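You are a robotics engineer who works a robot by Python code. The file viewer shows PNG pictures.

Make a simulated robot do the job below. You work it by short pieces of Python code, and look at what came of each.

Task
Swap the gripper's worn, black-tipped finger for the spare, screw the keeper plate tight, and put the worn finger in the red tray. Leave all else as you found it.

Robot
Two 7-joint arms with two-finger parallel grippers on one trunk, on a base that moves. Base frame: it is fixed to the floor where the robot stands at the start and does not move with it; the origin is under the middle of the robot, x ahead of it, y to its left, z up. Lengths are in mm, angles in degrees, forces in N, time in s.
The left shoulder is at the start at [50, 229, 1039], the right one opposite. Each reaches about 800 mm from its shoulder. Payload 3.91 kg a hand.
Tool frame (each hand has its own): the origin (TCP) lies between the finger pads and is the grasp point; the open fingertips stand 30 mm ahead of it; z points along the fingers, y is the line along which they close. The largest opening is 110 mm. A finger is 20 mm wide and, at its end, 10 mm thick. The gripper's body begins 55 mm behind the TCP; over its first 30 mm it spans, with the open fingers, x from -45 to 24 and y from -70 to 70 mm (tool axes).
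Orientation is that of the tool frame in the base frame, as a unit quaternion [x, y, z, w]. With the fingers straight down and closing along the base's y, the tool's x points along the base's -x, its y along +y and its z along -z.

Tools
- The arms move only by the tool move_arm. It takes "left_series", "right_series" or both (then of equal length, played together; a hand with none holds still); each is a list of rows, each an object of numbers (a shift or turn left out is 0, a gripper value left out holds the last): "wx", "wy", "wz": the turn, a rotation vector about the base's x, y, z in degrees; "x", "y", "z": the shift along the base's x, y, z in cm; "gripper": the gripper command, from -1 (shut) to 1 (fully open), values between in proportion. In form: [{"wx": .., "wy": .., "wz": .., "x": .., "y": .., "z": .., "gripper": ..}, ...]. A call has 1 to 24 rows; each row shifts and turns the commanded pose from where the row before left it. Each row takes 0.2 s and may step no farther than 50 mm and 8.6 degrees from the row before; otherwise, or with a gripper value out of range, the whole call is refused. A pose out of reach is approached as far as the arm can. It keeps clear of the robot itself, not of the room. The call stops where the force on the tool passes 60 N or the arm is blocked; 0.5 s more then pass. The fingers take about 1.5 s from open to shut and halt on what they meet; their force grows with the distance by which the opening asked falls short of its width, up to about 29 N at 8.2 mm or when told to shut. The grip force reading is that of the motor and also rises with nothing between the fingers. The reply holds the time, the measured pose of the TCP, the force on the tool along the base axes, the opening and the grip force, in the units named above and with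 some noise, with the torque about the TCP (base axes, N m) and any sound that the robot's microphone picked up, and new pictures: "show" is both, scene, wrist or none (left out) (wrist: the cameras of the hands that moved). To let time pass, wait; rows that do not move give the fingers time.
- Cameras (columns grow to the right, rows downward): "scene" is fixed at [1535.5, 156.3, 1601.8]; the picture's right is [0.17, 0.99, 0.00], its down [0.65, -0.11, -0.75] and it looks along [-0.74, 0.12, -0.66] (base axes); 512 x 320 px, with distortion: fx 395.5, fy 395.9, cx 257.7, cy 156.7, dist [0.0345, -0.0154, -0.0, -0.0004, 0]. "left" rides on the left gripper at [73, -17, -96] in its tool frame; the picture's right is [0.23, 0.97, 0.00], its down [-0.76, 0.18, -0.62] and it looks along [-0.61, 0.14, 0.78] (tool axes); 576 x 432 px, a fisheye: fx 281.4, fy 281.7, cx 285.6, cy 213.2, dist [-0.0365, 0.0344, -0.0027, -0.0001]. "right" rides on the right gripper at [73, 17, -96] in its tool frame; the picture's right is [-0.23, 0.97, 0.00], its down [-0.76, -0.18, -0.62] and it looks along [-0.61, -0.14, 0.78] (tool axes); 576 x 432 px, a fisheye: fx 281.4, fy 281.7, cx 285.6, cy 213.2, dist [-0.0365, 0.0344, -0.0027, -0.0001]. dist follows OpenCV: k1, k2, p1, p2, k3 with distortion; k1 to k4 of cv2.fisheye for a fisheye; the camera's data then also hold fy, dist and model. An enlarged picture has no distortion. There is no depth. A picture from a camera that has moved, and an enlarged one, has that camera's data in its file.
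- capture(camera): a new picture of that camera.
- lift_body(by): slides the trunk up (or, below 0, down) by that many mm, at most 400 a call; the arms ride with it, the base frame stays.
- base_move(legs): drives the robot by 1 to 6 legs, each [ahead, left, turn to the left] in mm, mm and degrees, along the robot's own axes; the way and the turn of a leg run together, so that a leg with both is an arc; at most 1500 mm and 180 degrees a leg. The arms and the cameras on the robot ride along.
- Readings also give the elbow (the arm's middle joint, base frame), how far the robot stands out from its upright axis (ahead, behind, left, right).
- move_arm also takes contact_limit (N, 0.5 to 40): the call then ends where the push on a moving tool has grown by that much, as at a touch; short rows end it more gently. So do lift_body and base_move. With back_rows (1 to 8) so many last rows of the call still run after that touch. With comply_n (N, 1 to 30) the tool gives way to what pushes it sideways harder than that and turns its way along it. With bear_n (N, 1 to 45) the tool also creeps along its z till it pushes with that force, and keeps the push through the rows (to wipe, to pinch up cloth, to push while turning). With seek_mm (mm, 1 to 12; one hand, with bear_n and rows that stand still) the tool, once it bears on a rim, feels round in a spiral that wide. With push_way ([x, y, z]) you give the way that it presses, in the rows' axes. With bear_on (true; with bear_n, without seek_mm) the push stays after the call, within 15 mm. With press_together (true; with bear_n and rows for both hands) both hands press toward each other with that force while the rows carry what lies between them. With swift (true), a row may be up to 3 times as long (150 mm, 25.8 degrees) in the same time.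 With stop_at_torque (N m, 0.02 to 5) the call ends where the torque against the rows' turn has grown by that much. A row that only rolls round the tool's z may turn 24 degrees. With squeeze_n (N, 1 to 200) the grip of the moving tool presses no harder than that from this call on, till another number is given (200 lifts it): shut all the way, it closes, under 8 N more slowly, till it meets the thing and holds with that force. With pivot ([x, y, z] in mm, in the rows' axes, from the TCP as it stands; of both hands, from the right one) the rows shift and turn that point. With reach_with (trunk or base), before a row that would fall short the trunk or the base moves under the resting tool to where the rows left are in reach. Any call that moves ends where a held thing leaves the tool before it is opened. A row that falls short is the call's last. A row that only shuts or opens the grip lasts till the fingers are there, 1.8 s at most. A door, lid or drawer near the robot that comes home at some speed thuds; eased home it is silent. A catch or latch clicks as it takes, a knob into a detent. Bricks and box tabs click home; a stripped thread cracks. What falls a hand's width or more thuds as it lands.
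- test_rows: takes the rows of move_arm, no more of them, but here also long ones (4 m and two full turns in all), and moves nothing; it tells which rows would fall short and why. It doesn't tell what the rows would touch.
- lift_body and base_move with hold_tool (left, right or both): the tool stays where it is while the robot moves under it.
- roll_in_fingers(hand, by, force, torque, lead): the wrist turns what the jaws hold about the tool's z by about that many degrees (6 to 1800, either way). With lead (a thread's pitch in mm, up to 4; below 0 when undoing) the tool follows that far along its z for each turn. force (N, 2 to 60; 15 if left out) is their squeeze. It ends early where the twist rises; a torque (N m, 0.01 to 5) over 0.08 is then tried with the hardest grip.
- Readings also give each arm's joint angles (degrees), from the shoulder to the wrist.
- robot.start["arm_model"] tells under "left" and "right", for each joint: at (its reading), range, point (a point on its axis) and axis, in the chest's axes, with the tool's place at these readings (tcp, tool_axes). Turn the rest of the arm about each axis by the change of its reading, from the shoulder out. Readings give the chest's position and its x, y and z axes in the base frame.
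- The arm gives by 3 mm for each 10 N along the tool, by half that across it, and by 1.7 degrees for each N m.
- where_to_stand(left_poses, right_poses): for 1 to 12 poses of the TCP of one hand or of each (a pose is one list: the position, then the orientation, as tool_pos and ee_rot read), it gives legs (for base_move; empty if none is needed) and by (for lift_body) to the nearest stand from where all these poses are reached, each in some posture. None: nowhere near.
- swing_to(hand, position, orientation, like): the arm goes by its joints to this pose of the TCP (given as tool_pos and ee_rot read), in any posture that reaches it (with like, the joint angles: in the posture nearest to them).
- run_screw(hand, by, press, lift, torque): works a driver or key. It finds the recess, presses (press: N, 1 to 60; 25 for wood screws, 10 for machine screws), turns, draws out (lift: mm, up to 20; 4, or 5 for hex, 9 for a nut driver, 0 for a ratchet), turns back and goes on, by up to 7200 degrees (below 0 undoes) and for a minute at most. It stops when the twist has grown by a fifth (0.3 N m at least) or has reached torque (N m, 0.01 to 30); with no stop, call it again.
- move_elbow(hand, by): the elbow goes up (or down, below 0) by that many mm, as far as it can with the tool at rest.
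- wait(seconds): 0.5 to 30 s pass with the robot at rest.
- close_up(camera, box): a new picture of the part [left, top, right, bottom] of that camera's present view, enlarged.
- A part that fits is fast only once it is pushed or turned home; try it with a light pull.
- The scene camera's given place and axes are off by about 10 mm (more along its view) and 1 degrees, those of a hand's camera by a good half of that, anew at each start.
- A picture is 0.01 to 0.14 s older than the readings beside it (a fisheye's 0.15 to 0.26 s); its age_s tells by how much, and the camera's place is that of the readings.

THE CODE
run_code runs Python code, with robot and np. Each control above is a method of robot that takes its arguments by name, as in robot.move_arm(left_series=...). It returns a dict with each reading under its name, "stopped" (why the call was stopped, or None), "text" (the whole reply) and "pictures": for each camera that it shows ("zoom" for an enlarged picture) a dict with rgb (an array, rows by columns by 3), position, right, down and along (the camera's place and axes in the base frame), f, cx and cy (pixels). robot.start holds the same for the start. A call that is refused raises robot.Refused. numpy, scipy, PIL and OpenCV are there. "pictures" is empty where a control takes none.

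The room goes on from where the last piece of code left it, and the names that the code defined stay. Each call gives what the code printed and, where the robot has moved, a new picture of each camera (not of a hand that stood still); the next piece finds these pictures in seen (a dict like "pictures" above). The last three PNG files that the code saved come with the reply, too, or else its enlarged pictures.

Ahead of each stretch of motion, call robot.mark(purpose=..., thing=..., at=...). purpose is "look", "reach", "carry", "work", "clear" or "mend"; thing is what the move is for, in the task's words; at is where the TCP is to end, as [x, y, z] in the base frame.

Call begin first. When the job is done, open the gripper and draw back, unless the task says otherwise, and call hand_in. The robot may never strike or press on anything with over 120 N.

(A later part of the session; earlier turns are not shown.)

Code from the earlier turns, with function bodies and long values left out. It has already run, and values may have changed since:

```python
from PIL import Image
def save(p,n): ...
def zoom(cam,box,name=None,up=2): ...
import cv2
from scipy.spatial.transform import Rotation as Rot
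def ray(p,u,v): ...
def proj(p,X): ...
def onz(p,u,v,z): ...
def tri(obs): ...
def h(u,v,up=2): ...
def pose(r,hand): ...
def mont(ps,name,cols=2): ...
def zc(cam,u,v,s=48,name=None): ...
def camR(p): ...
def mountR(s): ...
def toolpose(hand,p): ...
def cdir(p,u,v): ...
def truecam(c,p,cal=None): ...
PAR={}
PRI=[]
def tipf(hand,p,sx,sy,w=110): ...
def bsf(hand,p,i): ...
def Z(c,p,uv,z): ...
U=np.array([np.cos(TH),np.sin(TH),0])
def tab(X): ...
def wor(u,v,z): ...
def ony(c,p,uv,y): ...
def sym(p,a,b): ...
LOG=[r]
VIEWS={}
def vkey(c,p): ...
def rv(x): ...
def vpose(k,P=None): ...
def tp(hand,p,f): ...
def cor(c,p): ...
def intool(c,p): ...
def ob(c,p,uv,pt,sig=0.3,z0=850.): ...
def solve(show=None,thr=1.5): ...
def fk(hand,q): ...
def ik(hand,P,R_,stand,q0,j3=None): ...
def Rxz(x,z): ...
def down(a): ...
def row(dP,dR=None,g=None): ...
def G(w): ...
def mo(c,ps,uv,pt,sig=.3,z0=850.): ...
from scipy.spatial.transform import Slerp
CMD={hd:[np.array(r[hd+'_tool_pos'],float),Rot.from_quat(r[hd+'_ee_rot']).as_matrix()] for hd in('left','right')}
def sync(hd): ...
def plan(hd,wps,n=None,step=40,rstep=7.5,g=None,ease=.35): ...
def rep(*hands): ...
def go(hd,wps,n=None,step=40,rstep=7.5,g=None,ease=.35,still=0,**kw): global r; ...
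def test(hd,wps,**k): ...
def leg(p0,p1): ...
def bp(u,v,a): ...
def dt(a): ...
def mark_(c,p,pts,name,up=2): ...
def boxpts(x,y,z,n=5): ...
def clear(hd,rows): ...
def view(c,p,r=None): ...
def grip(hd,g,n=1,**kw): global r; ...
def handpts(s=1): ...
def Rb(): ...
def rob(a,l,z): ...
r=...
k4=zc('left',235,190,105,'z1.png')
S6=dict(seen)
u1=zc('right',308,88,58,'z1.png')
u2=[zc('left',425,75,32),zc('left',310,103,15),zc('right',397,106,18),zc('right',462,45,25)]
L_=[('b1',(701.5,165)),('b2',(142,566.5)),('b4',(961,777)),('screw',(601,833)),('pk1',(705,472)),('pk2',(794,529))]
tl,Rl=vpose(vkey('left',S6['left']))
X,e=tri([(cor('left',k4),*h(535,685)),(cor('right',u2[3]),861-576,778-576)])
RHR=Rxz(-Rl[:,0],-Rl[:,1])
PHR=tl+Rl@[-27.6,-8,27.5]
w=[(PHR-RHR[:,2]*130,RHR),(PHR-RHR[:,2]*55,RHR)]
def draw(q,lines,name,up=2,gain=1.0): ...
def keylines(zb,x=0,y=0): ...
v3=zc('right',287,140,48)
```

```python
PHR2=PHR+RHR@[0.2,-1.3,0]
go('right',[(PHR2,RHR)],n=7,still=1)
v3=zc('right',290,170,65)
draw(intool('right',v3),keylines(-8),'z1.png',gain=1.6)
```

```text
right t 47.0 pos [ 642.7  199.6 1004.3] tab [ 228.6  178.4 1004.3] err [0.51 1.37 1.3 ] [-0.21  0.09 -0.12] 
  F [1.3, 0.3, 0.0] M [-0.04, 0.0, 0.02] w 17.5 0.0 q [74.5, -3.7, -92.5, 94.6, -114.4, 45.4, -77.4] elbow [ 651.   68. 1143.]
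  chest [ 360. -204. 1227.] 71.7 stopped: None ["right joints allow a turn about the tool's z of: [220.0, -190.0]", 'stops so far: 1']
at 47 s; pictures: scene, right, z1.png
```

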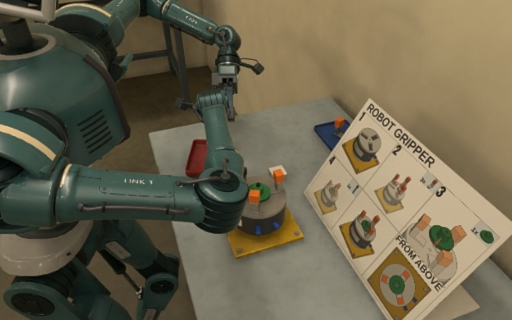

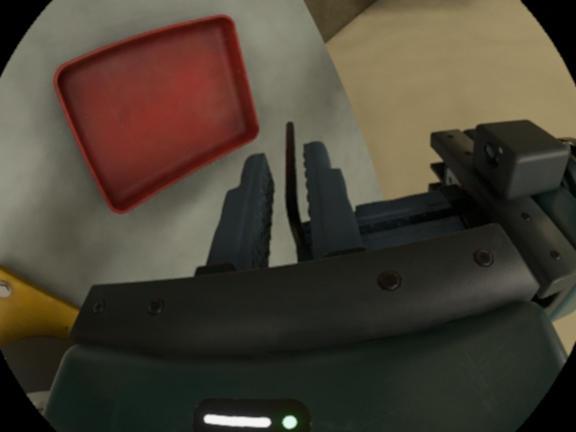

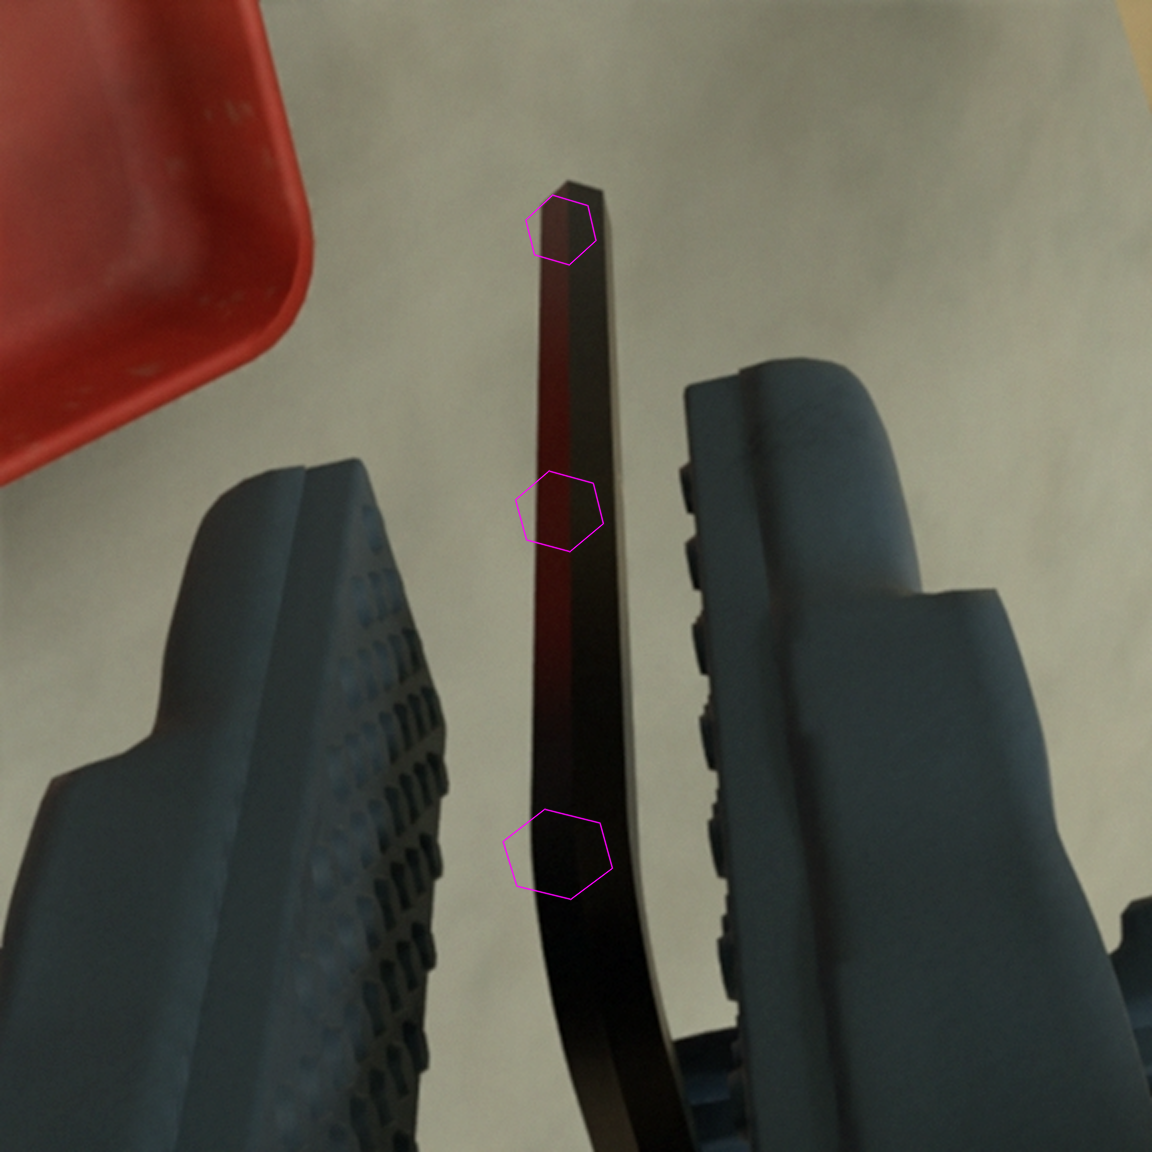

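```python
grip('right',-1)
print(r['left_ft_force'])
if 3<r['right_gripper_width']<6:
    Pl,Rl_=CMD['left']
    robot.mark(purpose='clear',thing='hex key',at=(Pl+Rl_@[20,0,-45]).tolist())
    grip('left',G(16))
    go('left',[(Pl+Rl_@[20,0,-45],Rl_)],n=4,g=G(38))
v4=zc('right',290,160,50)
draw(intool('right',v4),keylines(-8),'z1.png',gain=1.6)
```

```text
right t 47.8 pos [ 642.2  199.7 1004.6] tab [ 228.1  178.6 1004.6] err [0.01 1.47 1.6 ] [-0.06  0.08 -0.18] 
  F [-1.6, -0.6, 2.2] M [0.01, 0.02, -0.02] w 4.3 28.9 q [74.5, -3.7, -92.5, 94.5, -114.4, 45.3, -77.4] elbow [ 651.   68. 1143.]
  chest [ 360. -204. 1227.] 71.7 stopped: None ['left_mean force: [0.87, -0.36, -1.23]', 'right_mean force: [-0.79, 0.32, 0.79]', "right joints allow a turn about the tool's z of: [220.0, -190.0]", 'stops so far: 1']
[1.8, -0.3, -1.6]
left t 48.4 pos [ 631.   228.4 1029.1] tab [ 222.5  208.9 1029.1] err [-0.7  0.6 -0.1] [-0.22 -0.14  0.09] 
  F [-0.2, 0.8, -0.7] M [0.03, 0.03, 0.01] w 16.3 0.0 q [100.5, 85.8, -113.3, 118.2, -51.5, 58.8, 15.6] elbow [-121.   49. 1226.]
  chest [ 360. -204. 1227.] 71.7 stopped: None ['left_mean force: [0.71, 0.14, -0.52]', 'right_mean force: [-0.62, 0.34, 0.81]', "left joints allow a turn about the tool's z of: [180.0, -150.0]", 'stops so far: 1']
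left t 49.7 pos [ 602.4  252.  1061.4] tab [ 198.9  237.5 1061.4] err [-0.39  0.35  0.26] [-0.11 -0.1   0.04] 
  F [0.8, -0.2, 0.0] M [0.02, 0.03, -0.02] w 38.4 0.1 q [102.9, 85.9, -109.5, 111.5, -47.9, 67.5, 13.9] elbow [-120.   47. 1232.]
  chest [ 360. -204. 1227.] 71.7 stopped: None ["left joints allow a turn about the tool's z of: [180.0, -160.0]", 'stops so far: 1']
at 50 s; pictures: scene, right, left, z1.png
```

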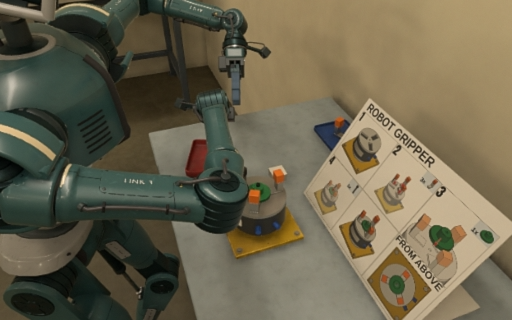

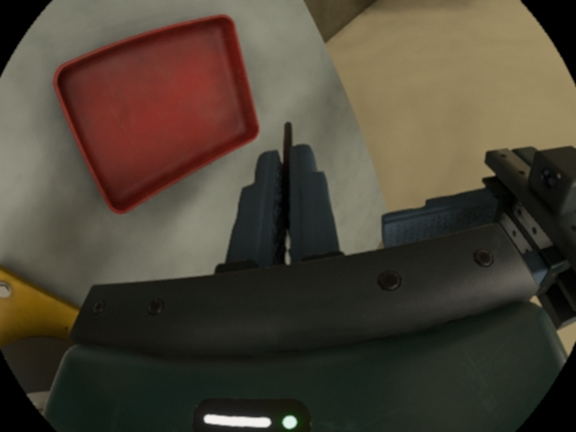

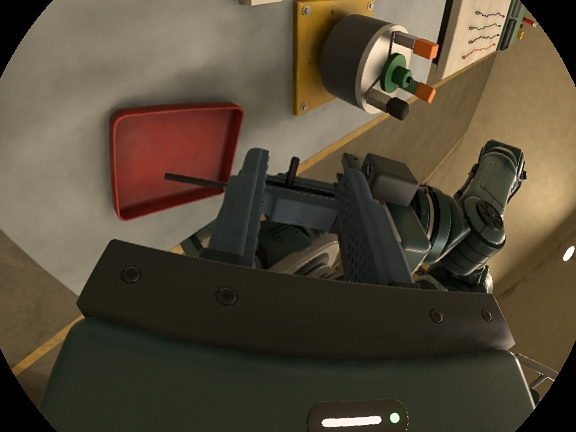

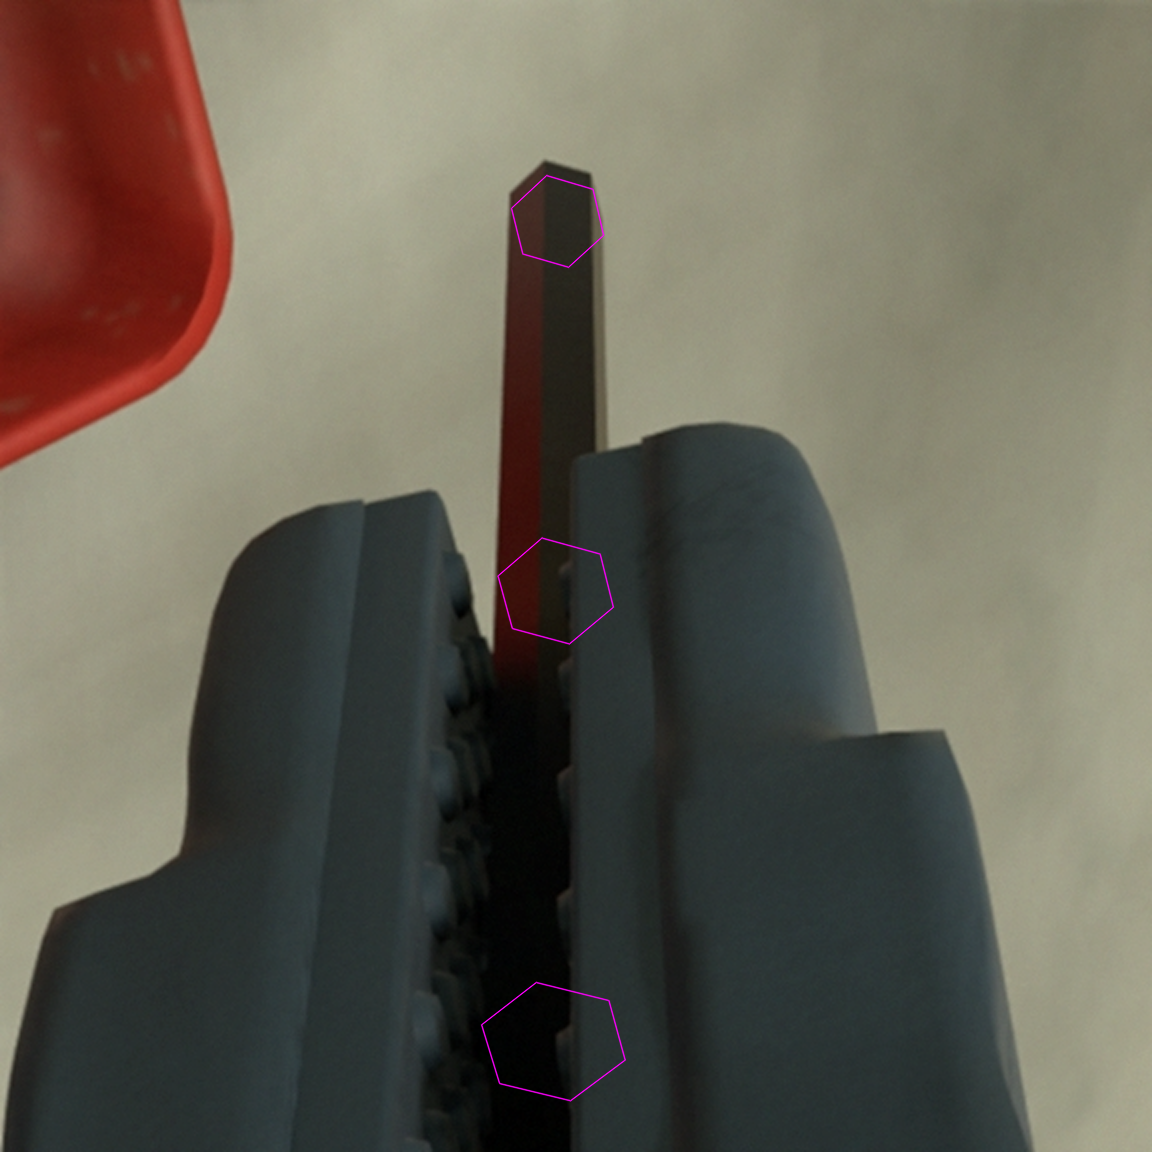

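```python
v5=zc('left',190,180,35)
SCW=PAR['screw'].copy(); KT=np.array([0.7,-0.25,84.])
RS=dt(180); PS=SCW+[0,0,7]-RS@KT
robot.mark(purpose='carry',thing='hex key',at=PS.tolist())
Rm=Slerp([0,1],Rot.from_matrix([RHR,RS]))(.7).as_matrix()
w=[(wor(395,185,1115),Rm),(PS+[0,0,35]-8*U,RS),(PS,RS)]
rows,_=plan('right',w)
P_,R_=CMD['right'][0].copy(),CMD['right'][1].copy()
for x in rows:
    P_=P_+10*np.array([x['x'],x['y'],x['z']]);R_=rv([x['wx'],x['wy'],x['wz']])@R_; print(tab(P_+R_@KT).round(0),end=' ')
t=robot.test_rows(right_series=rows)['text'];print(t)
if t.startswith('every'): go('right',w,still=1)
S8={c:robot.capture(camera=c)['pictures'][c] for c in('left','right','scene')}
def zat(c,X,s,name=None):
    p=robot.capture(camera=c)['pictures'][c];u,v=proj(cor(c,p),X)[0];return zc(c,u,v,s,name)
w1=zat('right',SCW,25,'z1.png');w2=zat('left',SCW+[0,0,5],20,'z2.png');w3=zat('scene',SCW+[0,0,5],30,'z3.png')
```

```text
[183. 196. 954.] [196. 197. 964.] [211. 198. 975.] [228. 199. 986.] [247. 200. 998.] [ 269.  201. 1009.] [ 293.  201. 1019.] [ 318.  201. 1027.] [ 344.  201. 1032.] [ 370.  200. 1034.] [ 395.  199. 1033.] [ 419.  199. 1031.] [ 441.  200. 1030.] [ 457.  200. 1028.] [ 468.  198. 1026.] [ 473.  197. 1014.] [477. 197. 991.] every row is in reach
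right t 53.7 pos [ 883.4  266.  1075.6] tab [ 477.5  198.1 1075.6] err [0.03 0.37 0.88] [ 0.12 -0.1   0.24] 
  F [-0.6, 0.3, 0.9] M [0.0, 0.0, 0.03] w 4.3 28.5 q [92.4, 13.0, -85.8, 94.7, -87.4, 94.5, -26.6] elbow [ 738.   47. 1241.]
  chest [ 360. -204. 1227.] 71.7 stopped: None ["right joints allow a turn about the tool's z of: [200.0, -140.0]", 'stops so far: 1']
at 54 s; pictures: scene, right, z1.png, z2.png, z3.png
```

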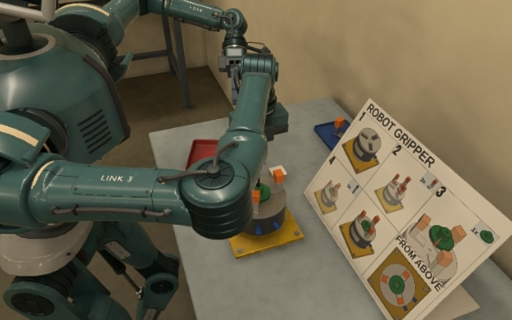

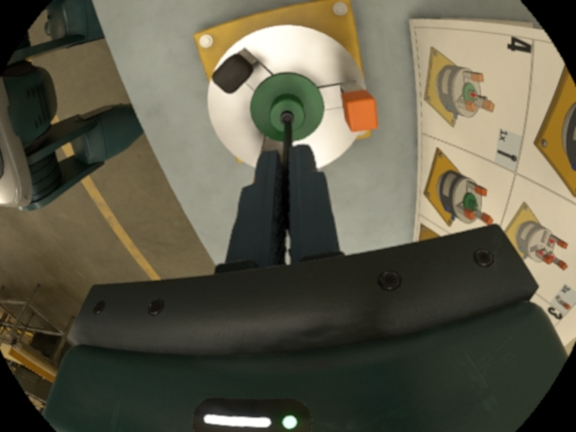

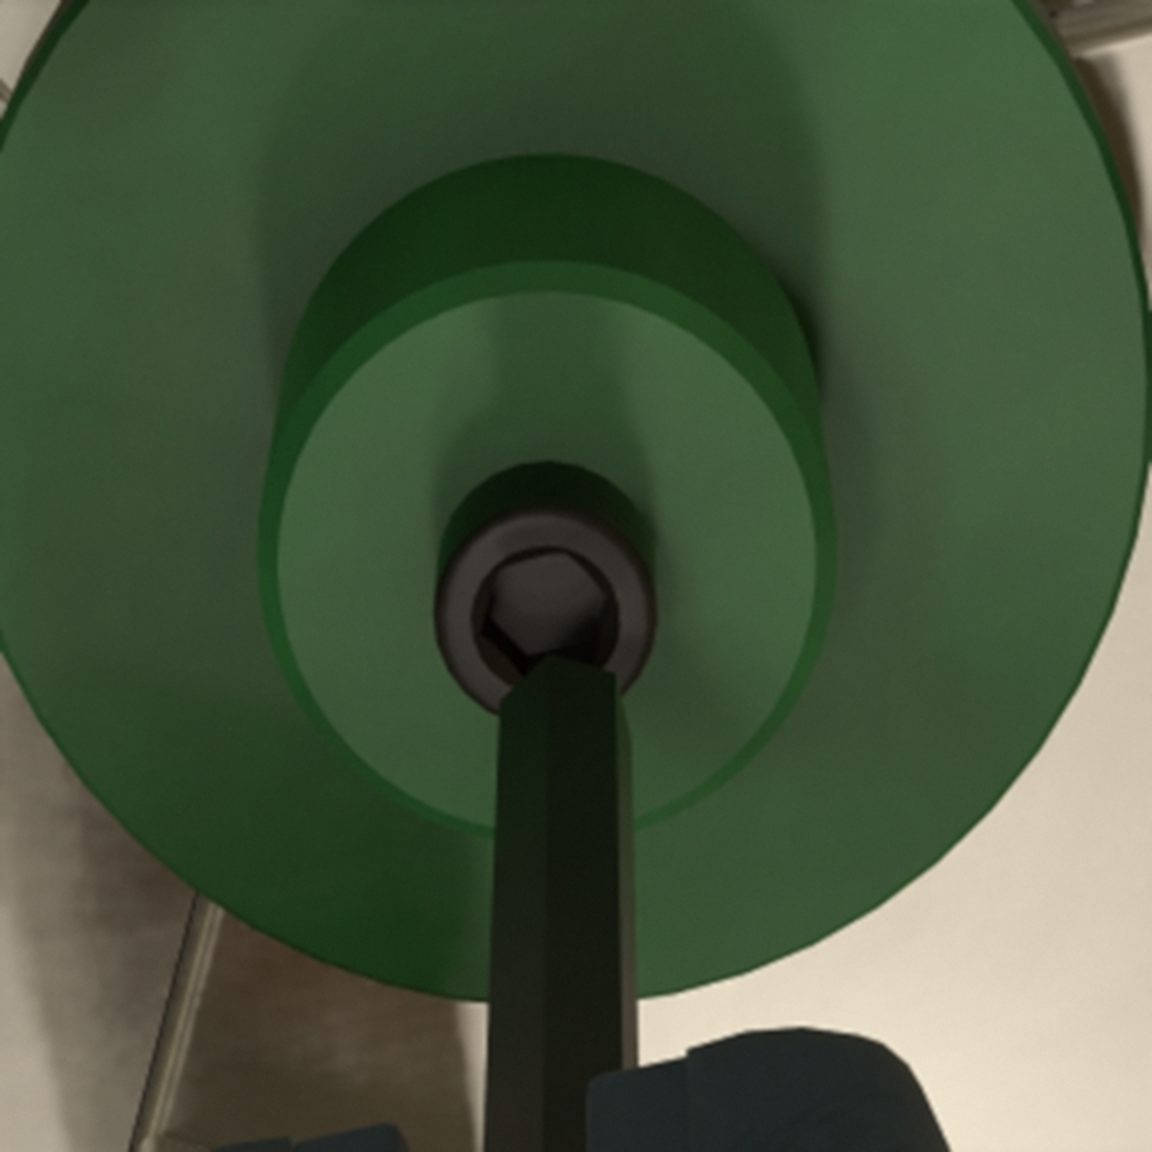

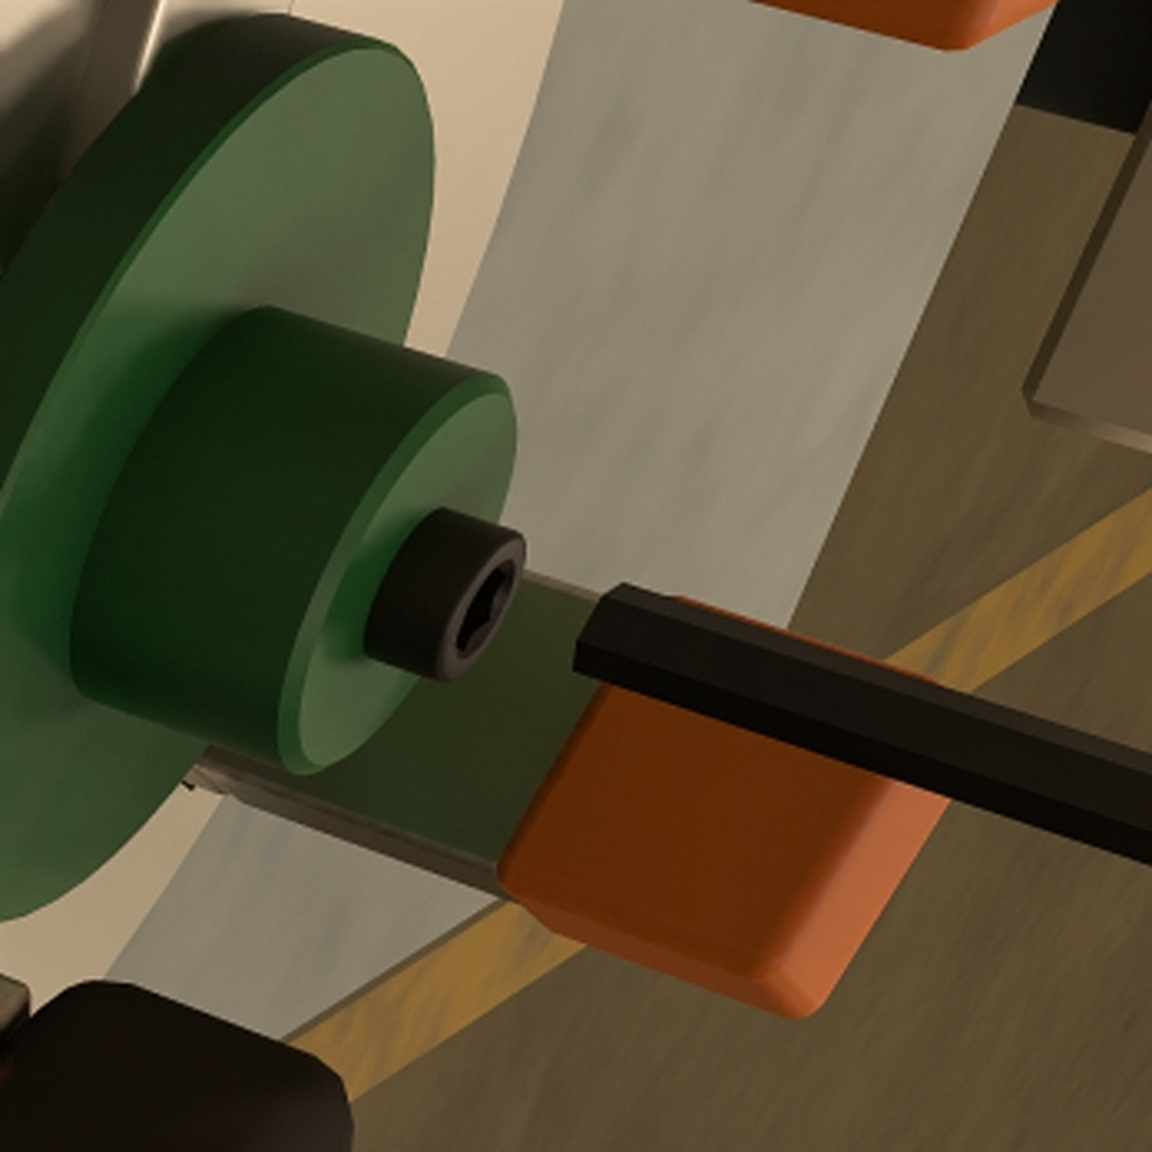

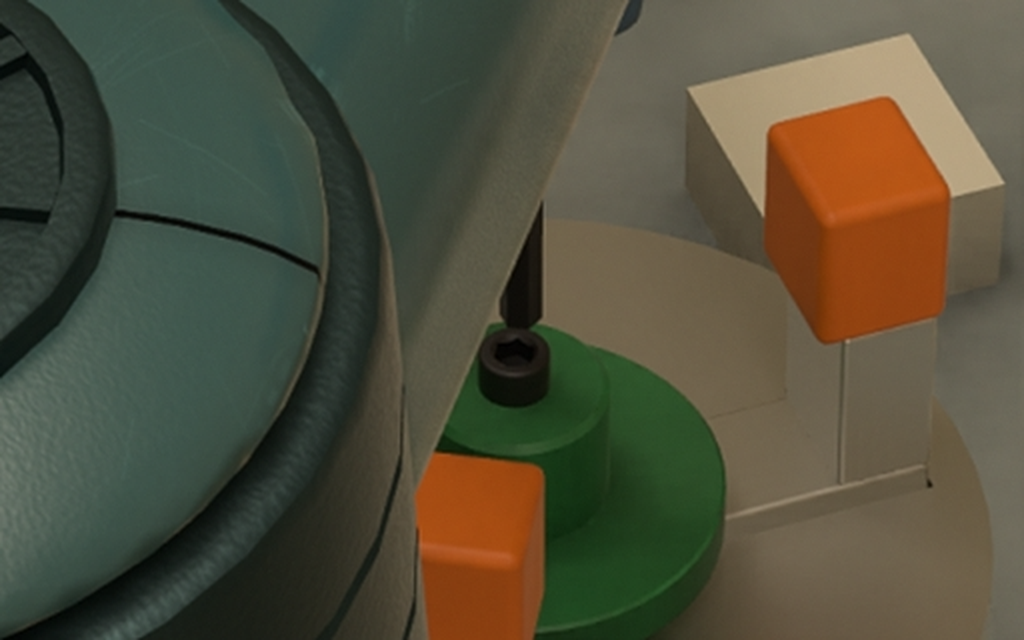

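```python
a,e1=tri([(cor('right',w1),*h(546,616)),(cor('left',w2),*h(486,606)),(cor('scene',w3),*h(515,352))])
b,e2=tri([(cor('right',w1),*h(566,722)),(cor('left',w2),*h(604,632)),(cor('scene',w3),*h(521,314))])
print(a,e1,b-a,e2); r8=r
zc('right',480,185,55,'z1.png')
w4=zc('right',285,90,85,'z2.png')
def circ(c,rad,z,n=49): t=np.linspace(0,2*np.pi,n); return np.stack([c[0]+rad*np.cos(t),c[1]+rad*np.sin(t),0*t+z],1)
w5=zat('left',SCW+[0,0,-15],45)
c0=Z('left',w2,h(486,606),SCW[2])
draw(cor('left',w5),[circ(c0,5,c0[2]-6),circ(c0,13,c0[2]-7),circ(c0,13,c0[2]-26),circ(c0,30,c0[2]-26.5),circ(c0,30,c0[2]-32)],'z3.png',gain=1.4)
```

```text
[882.94 264.78 983.93] [0.99, 0.21, 0.84] [1.49 0.62 8.16] [0.81, 0.27, 0.8]
at 54 s; pictures: z1.png, z2.png, z3.png
```

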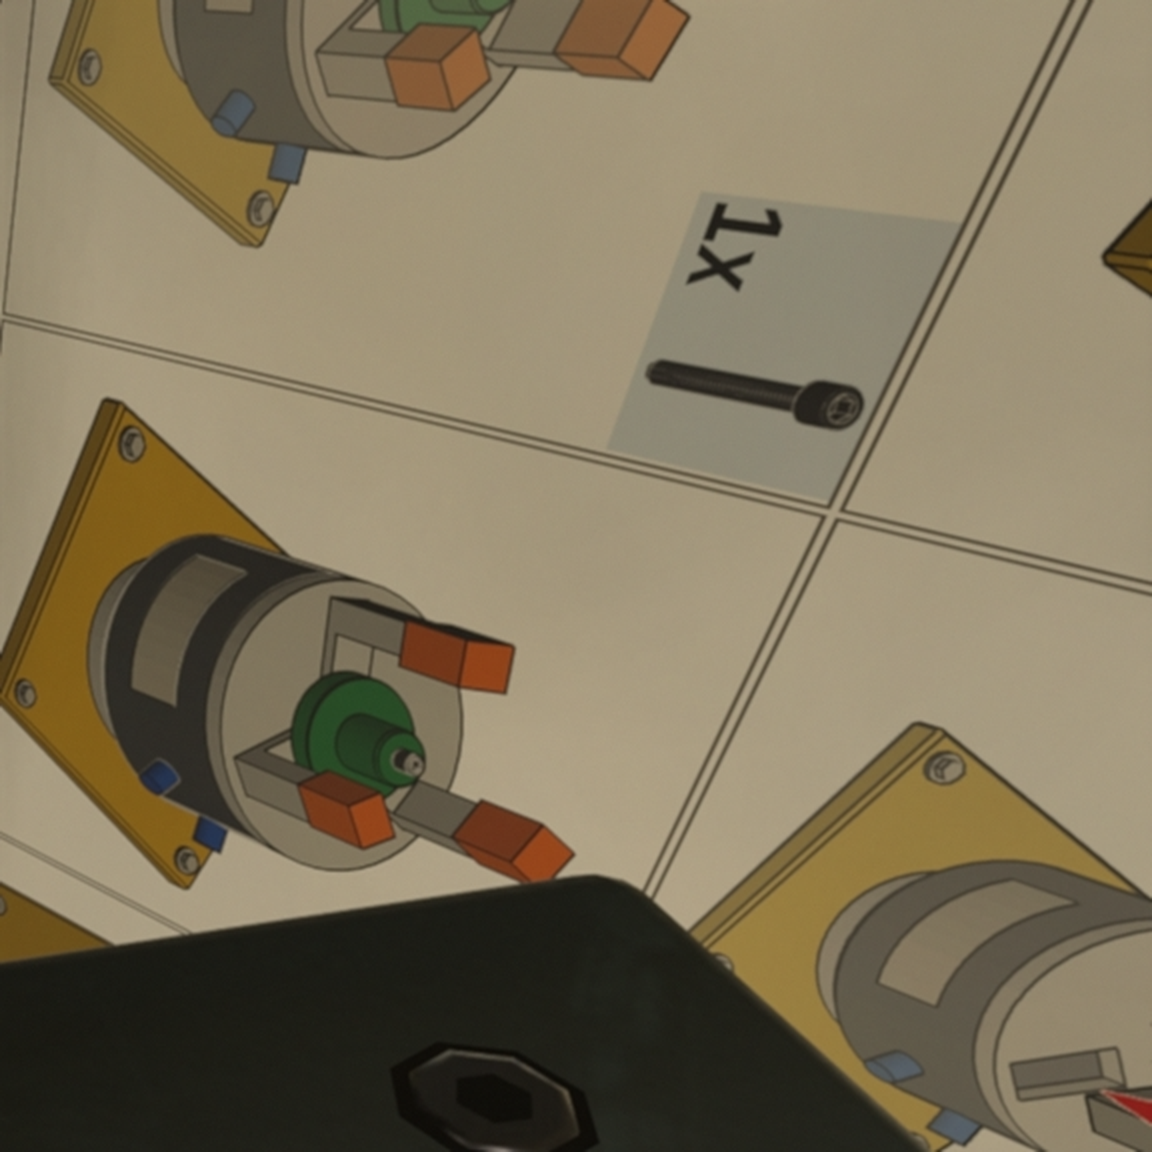

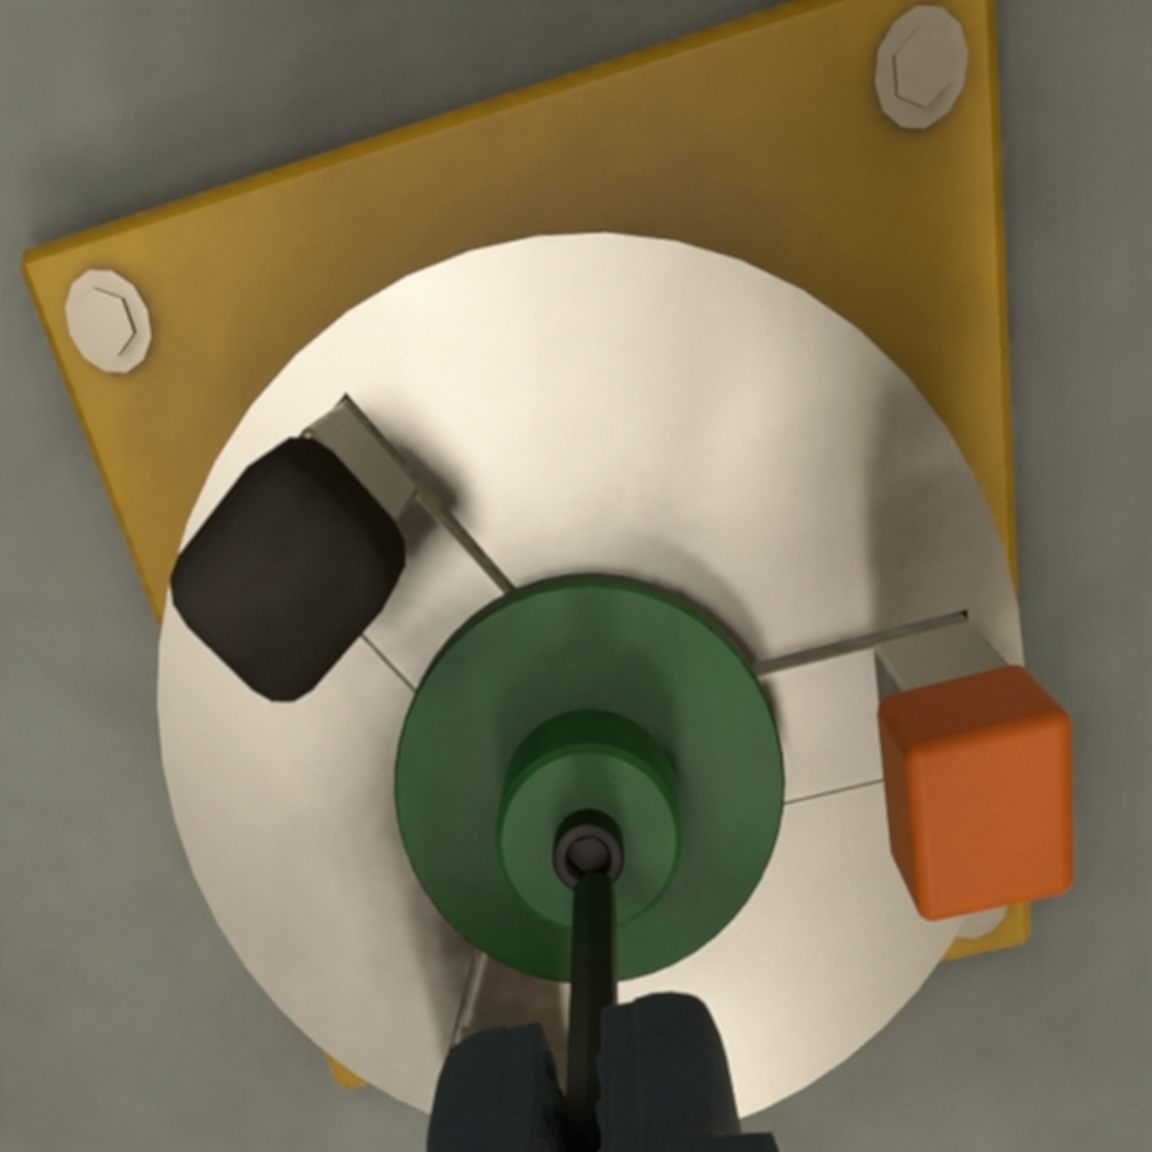

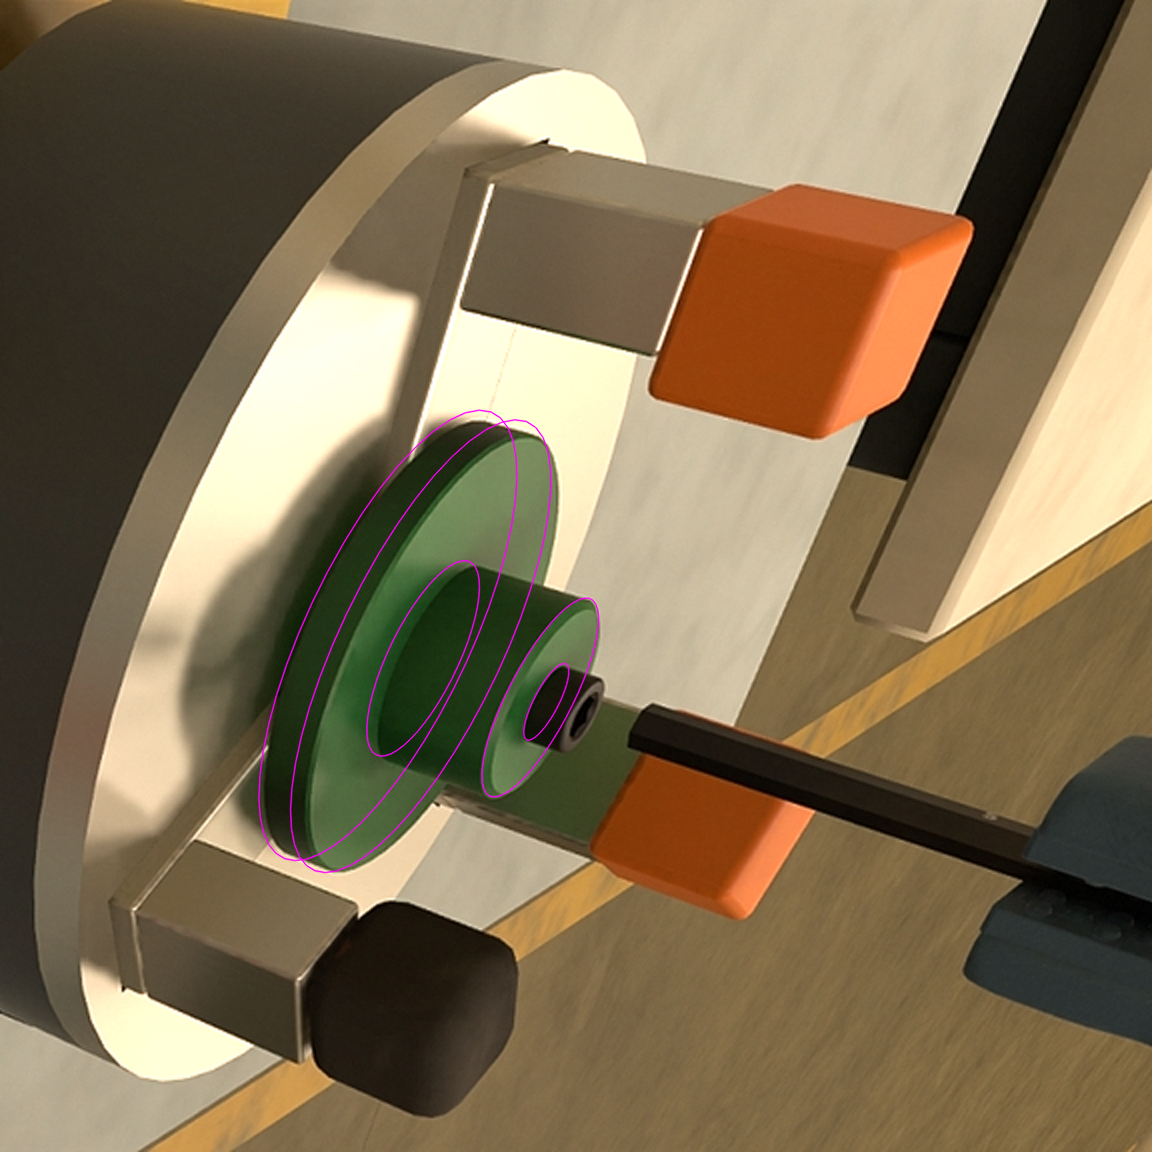

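```python
PS2=PS+[-1.2,-0.5,-3]
robot.mark(purpose='work',thing='keeper plate screw',at=(PS2+[0,0,-8]).tolist())
go('right',[(PS2,RS)],n=1)
r=robot.run_screw(hand='right',by=-2500,press=10,lift=5); LOG.append(r); rep('right')
w1=zat('right',SCW,35,'z1.png');w2b=zat('left',SCW+[0,0,5],20,'z2.png')
```

```text
right t 54.2 pos [ 882.3  264.7 1071.3] tab [ 476.1  197.  1071.3] err [ 0.13 -0.43 -0.42] [ 0.12 -0.1   0.24] 
  F [-0.5, -0.6, 0.0] M [-0.01, -0.02, -0.01] w 4.3 29.2 q [92.1, 13.0, -86.1, 94.8, -87.8, 94.2, -26.4] elbow [ 736.   48. 1240.]
  chest [ 360. -204. 1227.] 71.7 stopped: None ["right joints allow a turn about the tool's z of: [200.0, -140.0]", 'stops so far: 1']
right t 119.9 pos [ 881.9  264.8 1075.6] tab [ 475.8  197.2 1075.6] err [-0.27 -0.33  3.88] [  0.59  -0.49 111.56] 
  F [0.0, -0.5, 0.1] M [0.01, -0.05, 0.02] w 4.3 29.5 q [91.8, 13.1, -85.2, 95.3, -88.3, 94.7, -137.4] elbow [ 737.   47. 1238.]
  chest [ 360. -204. 1227.] 71.7 stopped: None ['stops so far: 1', 'turned: -381.0']
at 120 s; pictures: scene, right, z1.png, z2.png
```

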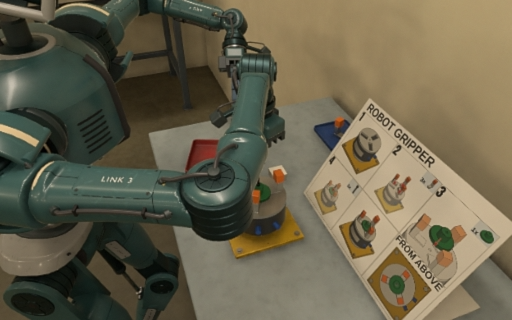

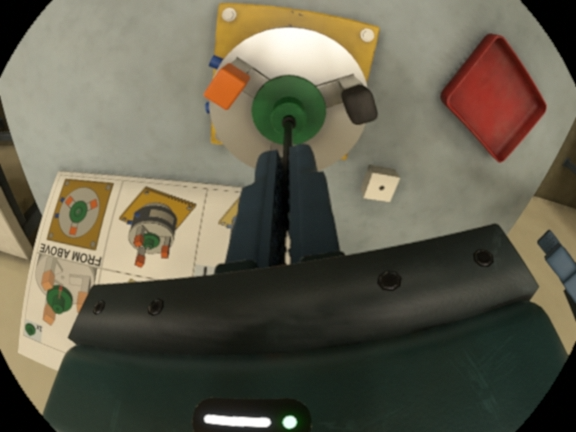

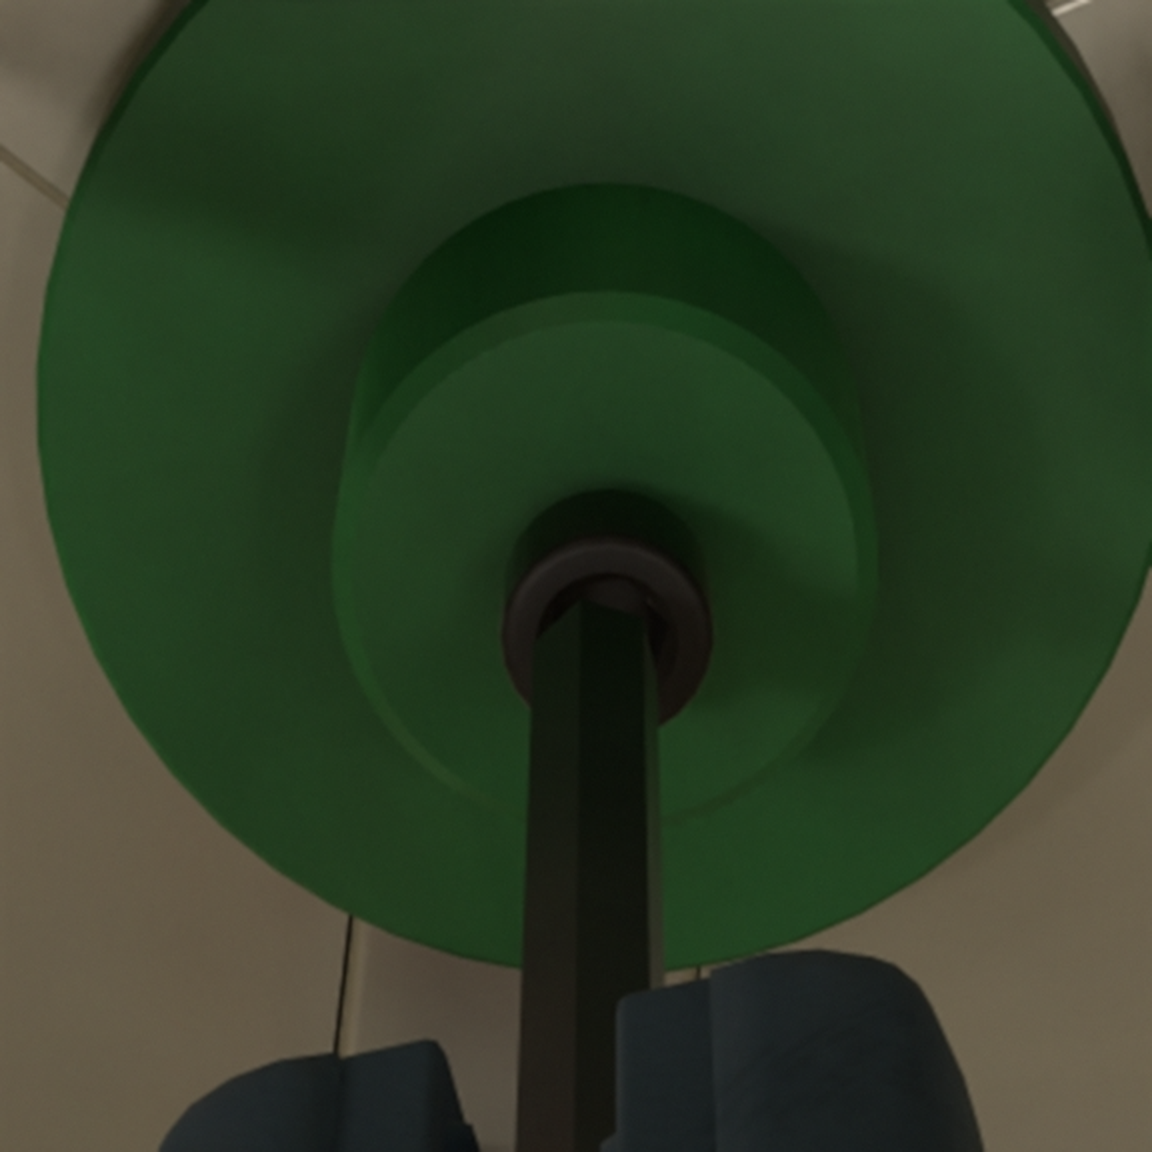

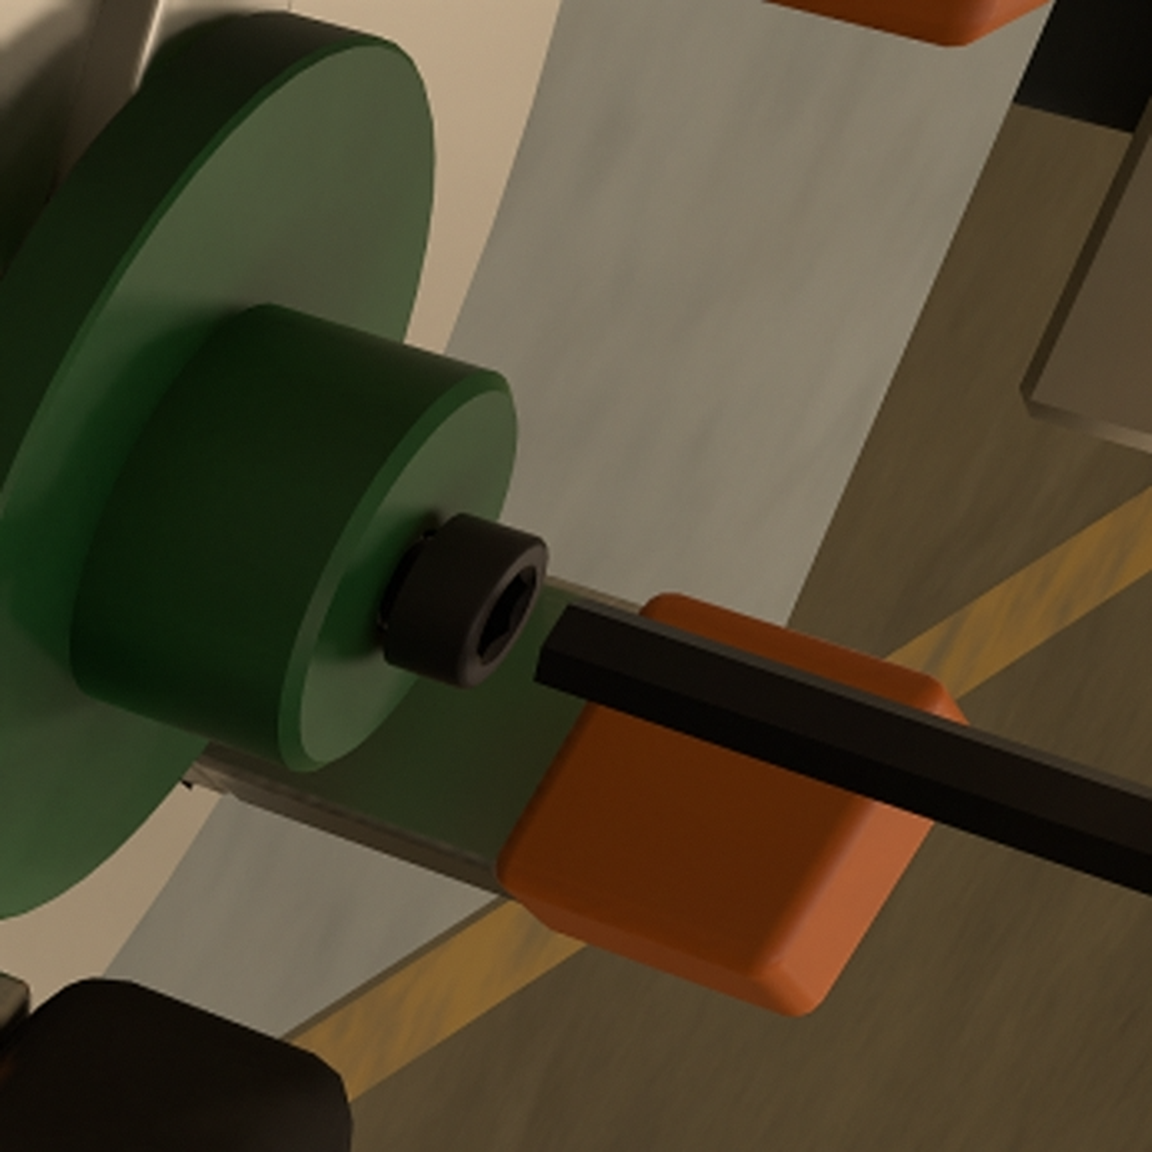

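```python
def hgt(c,p,uv,ax):
    o,d=ray(cor(c,p),*uv); t=((ax[:2]-o[:2])@d[:2])/(d[:2]@d[:2]); return o+t*d
print('rise',hgt('left',w2b,h(508,615),c0)-c0)
def go2(wl,wr,gl=None,gr=None,dl=0,dr=0,still=1,dry=False,**k):
    global r
    a,ea=plan('left',wl,g=gl,**k);b,eb=plan('right',wr,g=gr,**k);z=row(np.zeros(3))
    a=[z]*dl+a;b=[z]*dr+b;n=max(len(a),len(b))+still;a+=[z]*(n-len(a));b+=[z]*(n-len(b))
    t=robot.test_rows(left_series=a[:24],right_series=b[:24])['text'];print(n,t)
    if dry or not t.startswith('every'): return
    for i in range(0,n,24):
        r=robot.move_arm(left_series=a[i:i+24],right_series=b[i:i+24]);LOG.append(r)
        if r['stopped']: break
    CMD['left'],CMD['right']=ea,eb;rep('left','right')
    if r['stopped']: sync('left');sync('right')
sync('right');Pr=CMD['right'][0]
PARK=wor(730,55,990);RP=dt(270)
PL=np.r_[SCW[:2],1009.5];RL=dt(30)
robot.mark(purpose='reach',thing='keeper plate screw',at=PL.tolist())
go2([(PL+[0,0,65]-40*U,RL),(PL+[0,0,9],RL)],[(Pr+[0,0,40],None),(wor(600,120,1110),dt(278)),(PARK,RP)],gl=G(19),dl=5)
S9={c:robot.capture(camera=c)['pictures'][c] for c in('left','right')};r9=r
x1=zat('left',SCW,45,'z1.png');x2=zat('right',SCW+[0,0,0],25,'z2.png');x3=zat('scene',SCW+[0,0,5],30,'z3.png')
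```

```text
rise [-0.02 -0.08  2.05]
20 every row is in reach
left t 124.1 pos [ 880.8  263.8 1016.7] tab [ 474.5  196.4 1016.7] err [-1.93 -1.45 -1.8 ] [0.   0.   0.32] 
  F [0.0, 0.8, 0.5] M [0.03, 0.01, 0.02] w 19.3 0.0 q [105.3, 15.3, -111.3, 99.6, -77.6, 71.2, 37.8] elbow [ 187.  215. 1299.]
right t 124.1 pos [1159.7  173.5  989.6] tab [731.3  55.  989.6] err [ 1.27  0.25 -0.4 ] [-0.23 -0.1   0.13] 
  F [0.8, 0.0, 0.2] M [0.0, 0.02, 0.02] w 4.3 29.2 q [77.0, 68.3, -84.8, 124.7, -97.7, 87.1, -142.0] elbow [ 901. -194. 1200.]
  chest [ 360. -204. 1227.] 71.7 stopped: None ["left joints allow a turn about the tool's z of: [210.0, -160.0]", "right joints allow a turn about the tool's z of: [310.0, -30.0]", 'stops so far: 1']
at 124 s; pictures: scene, right, left, z1.png, z2.png, z3.png
```

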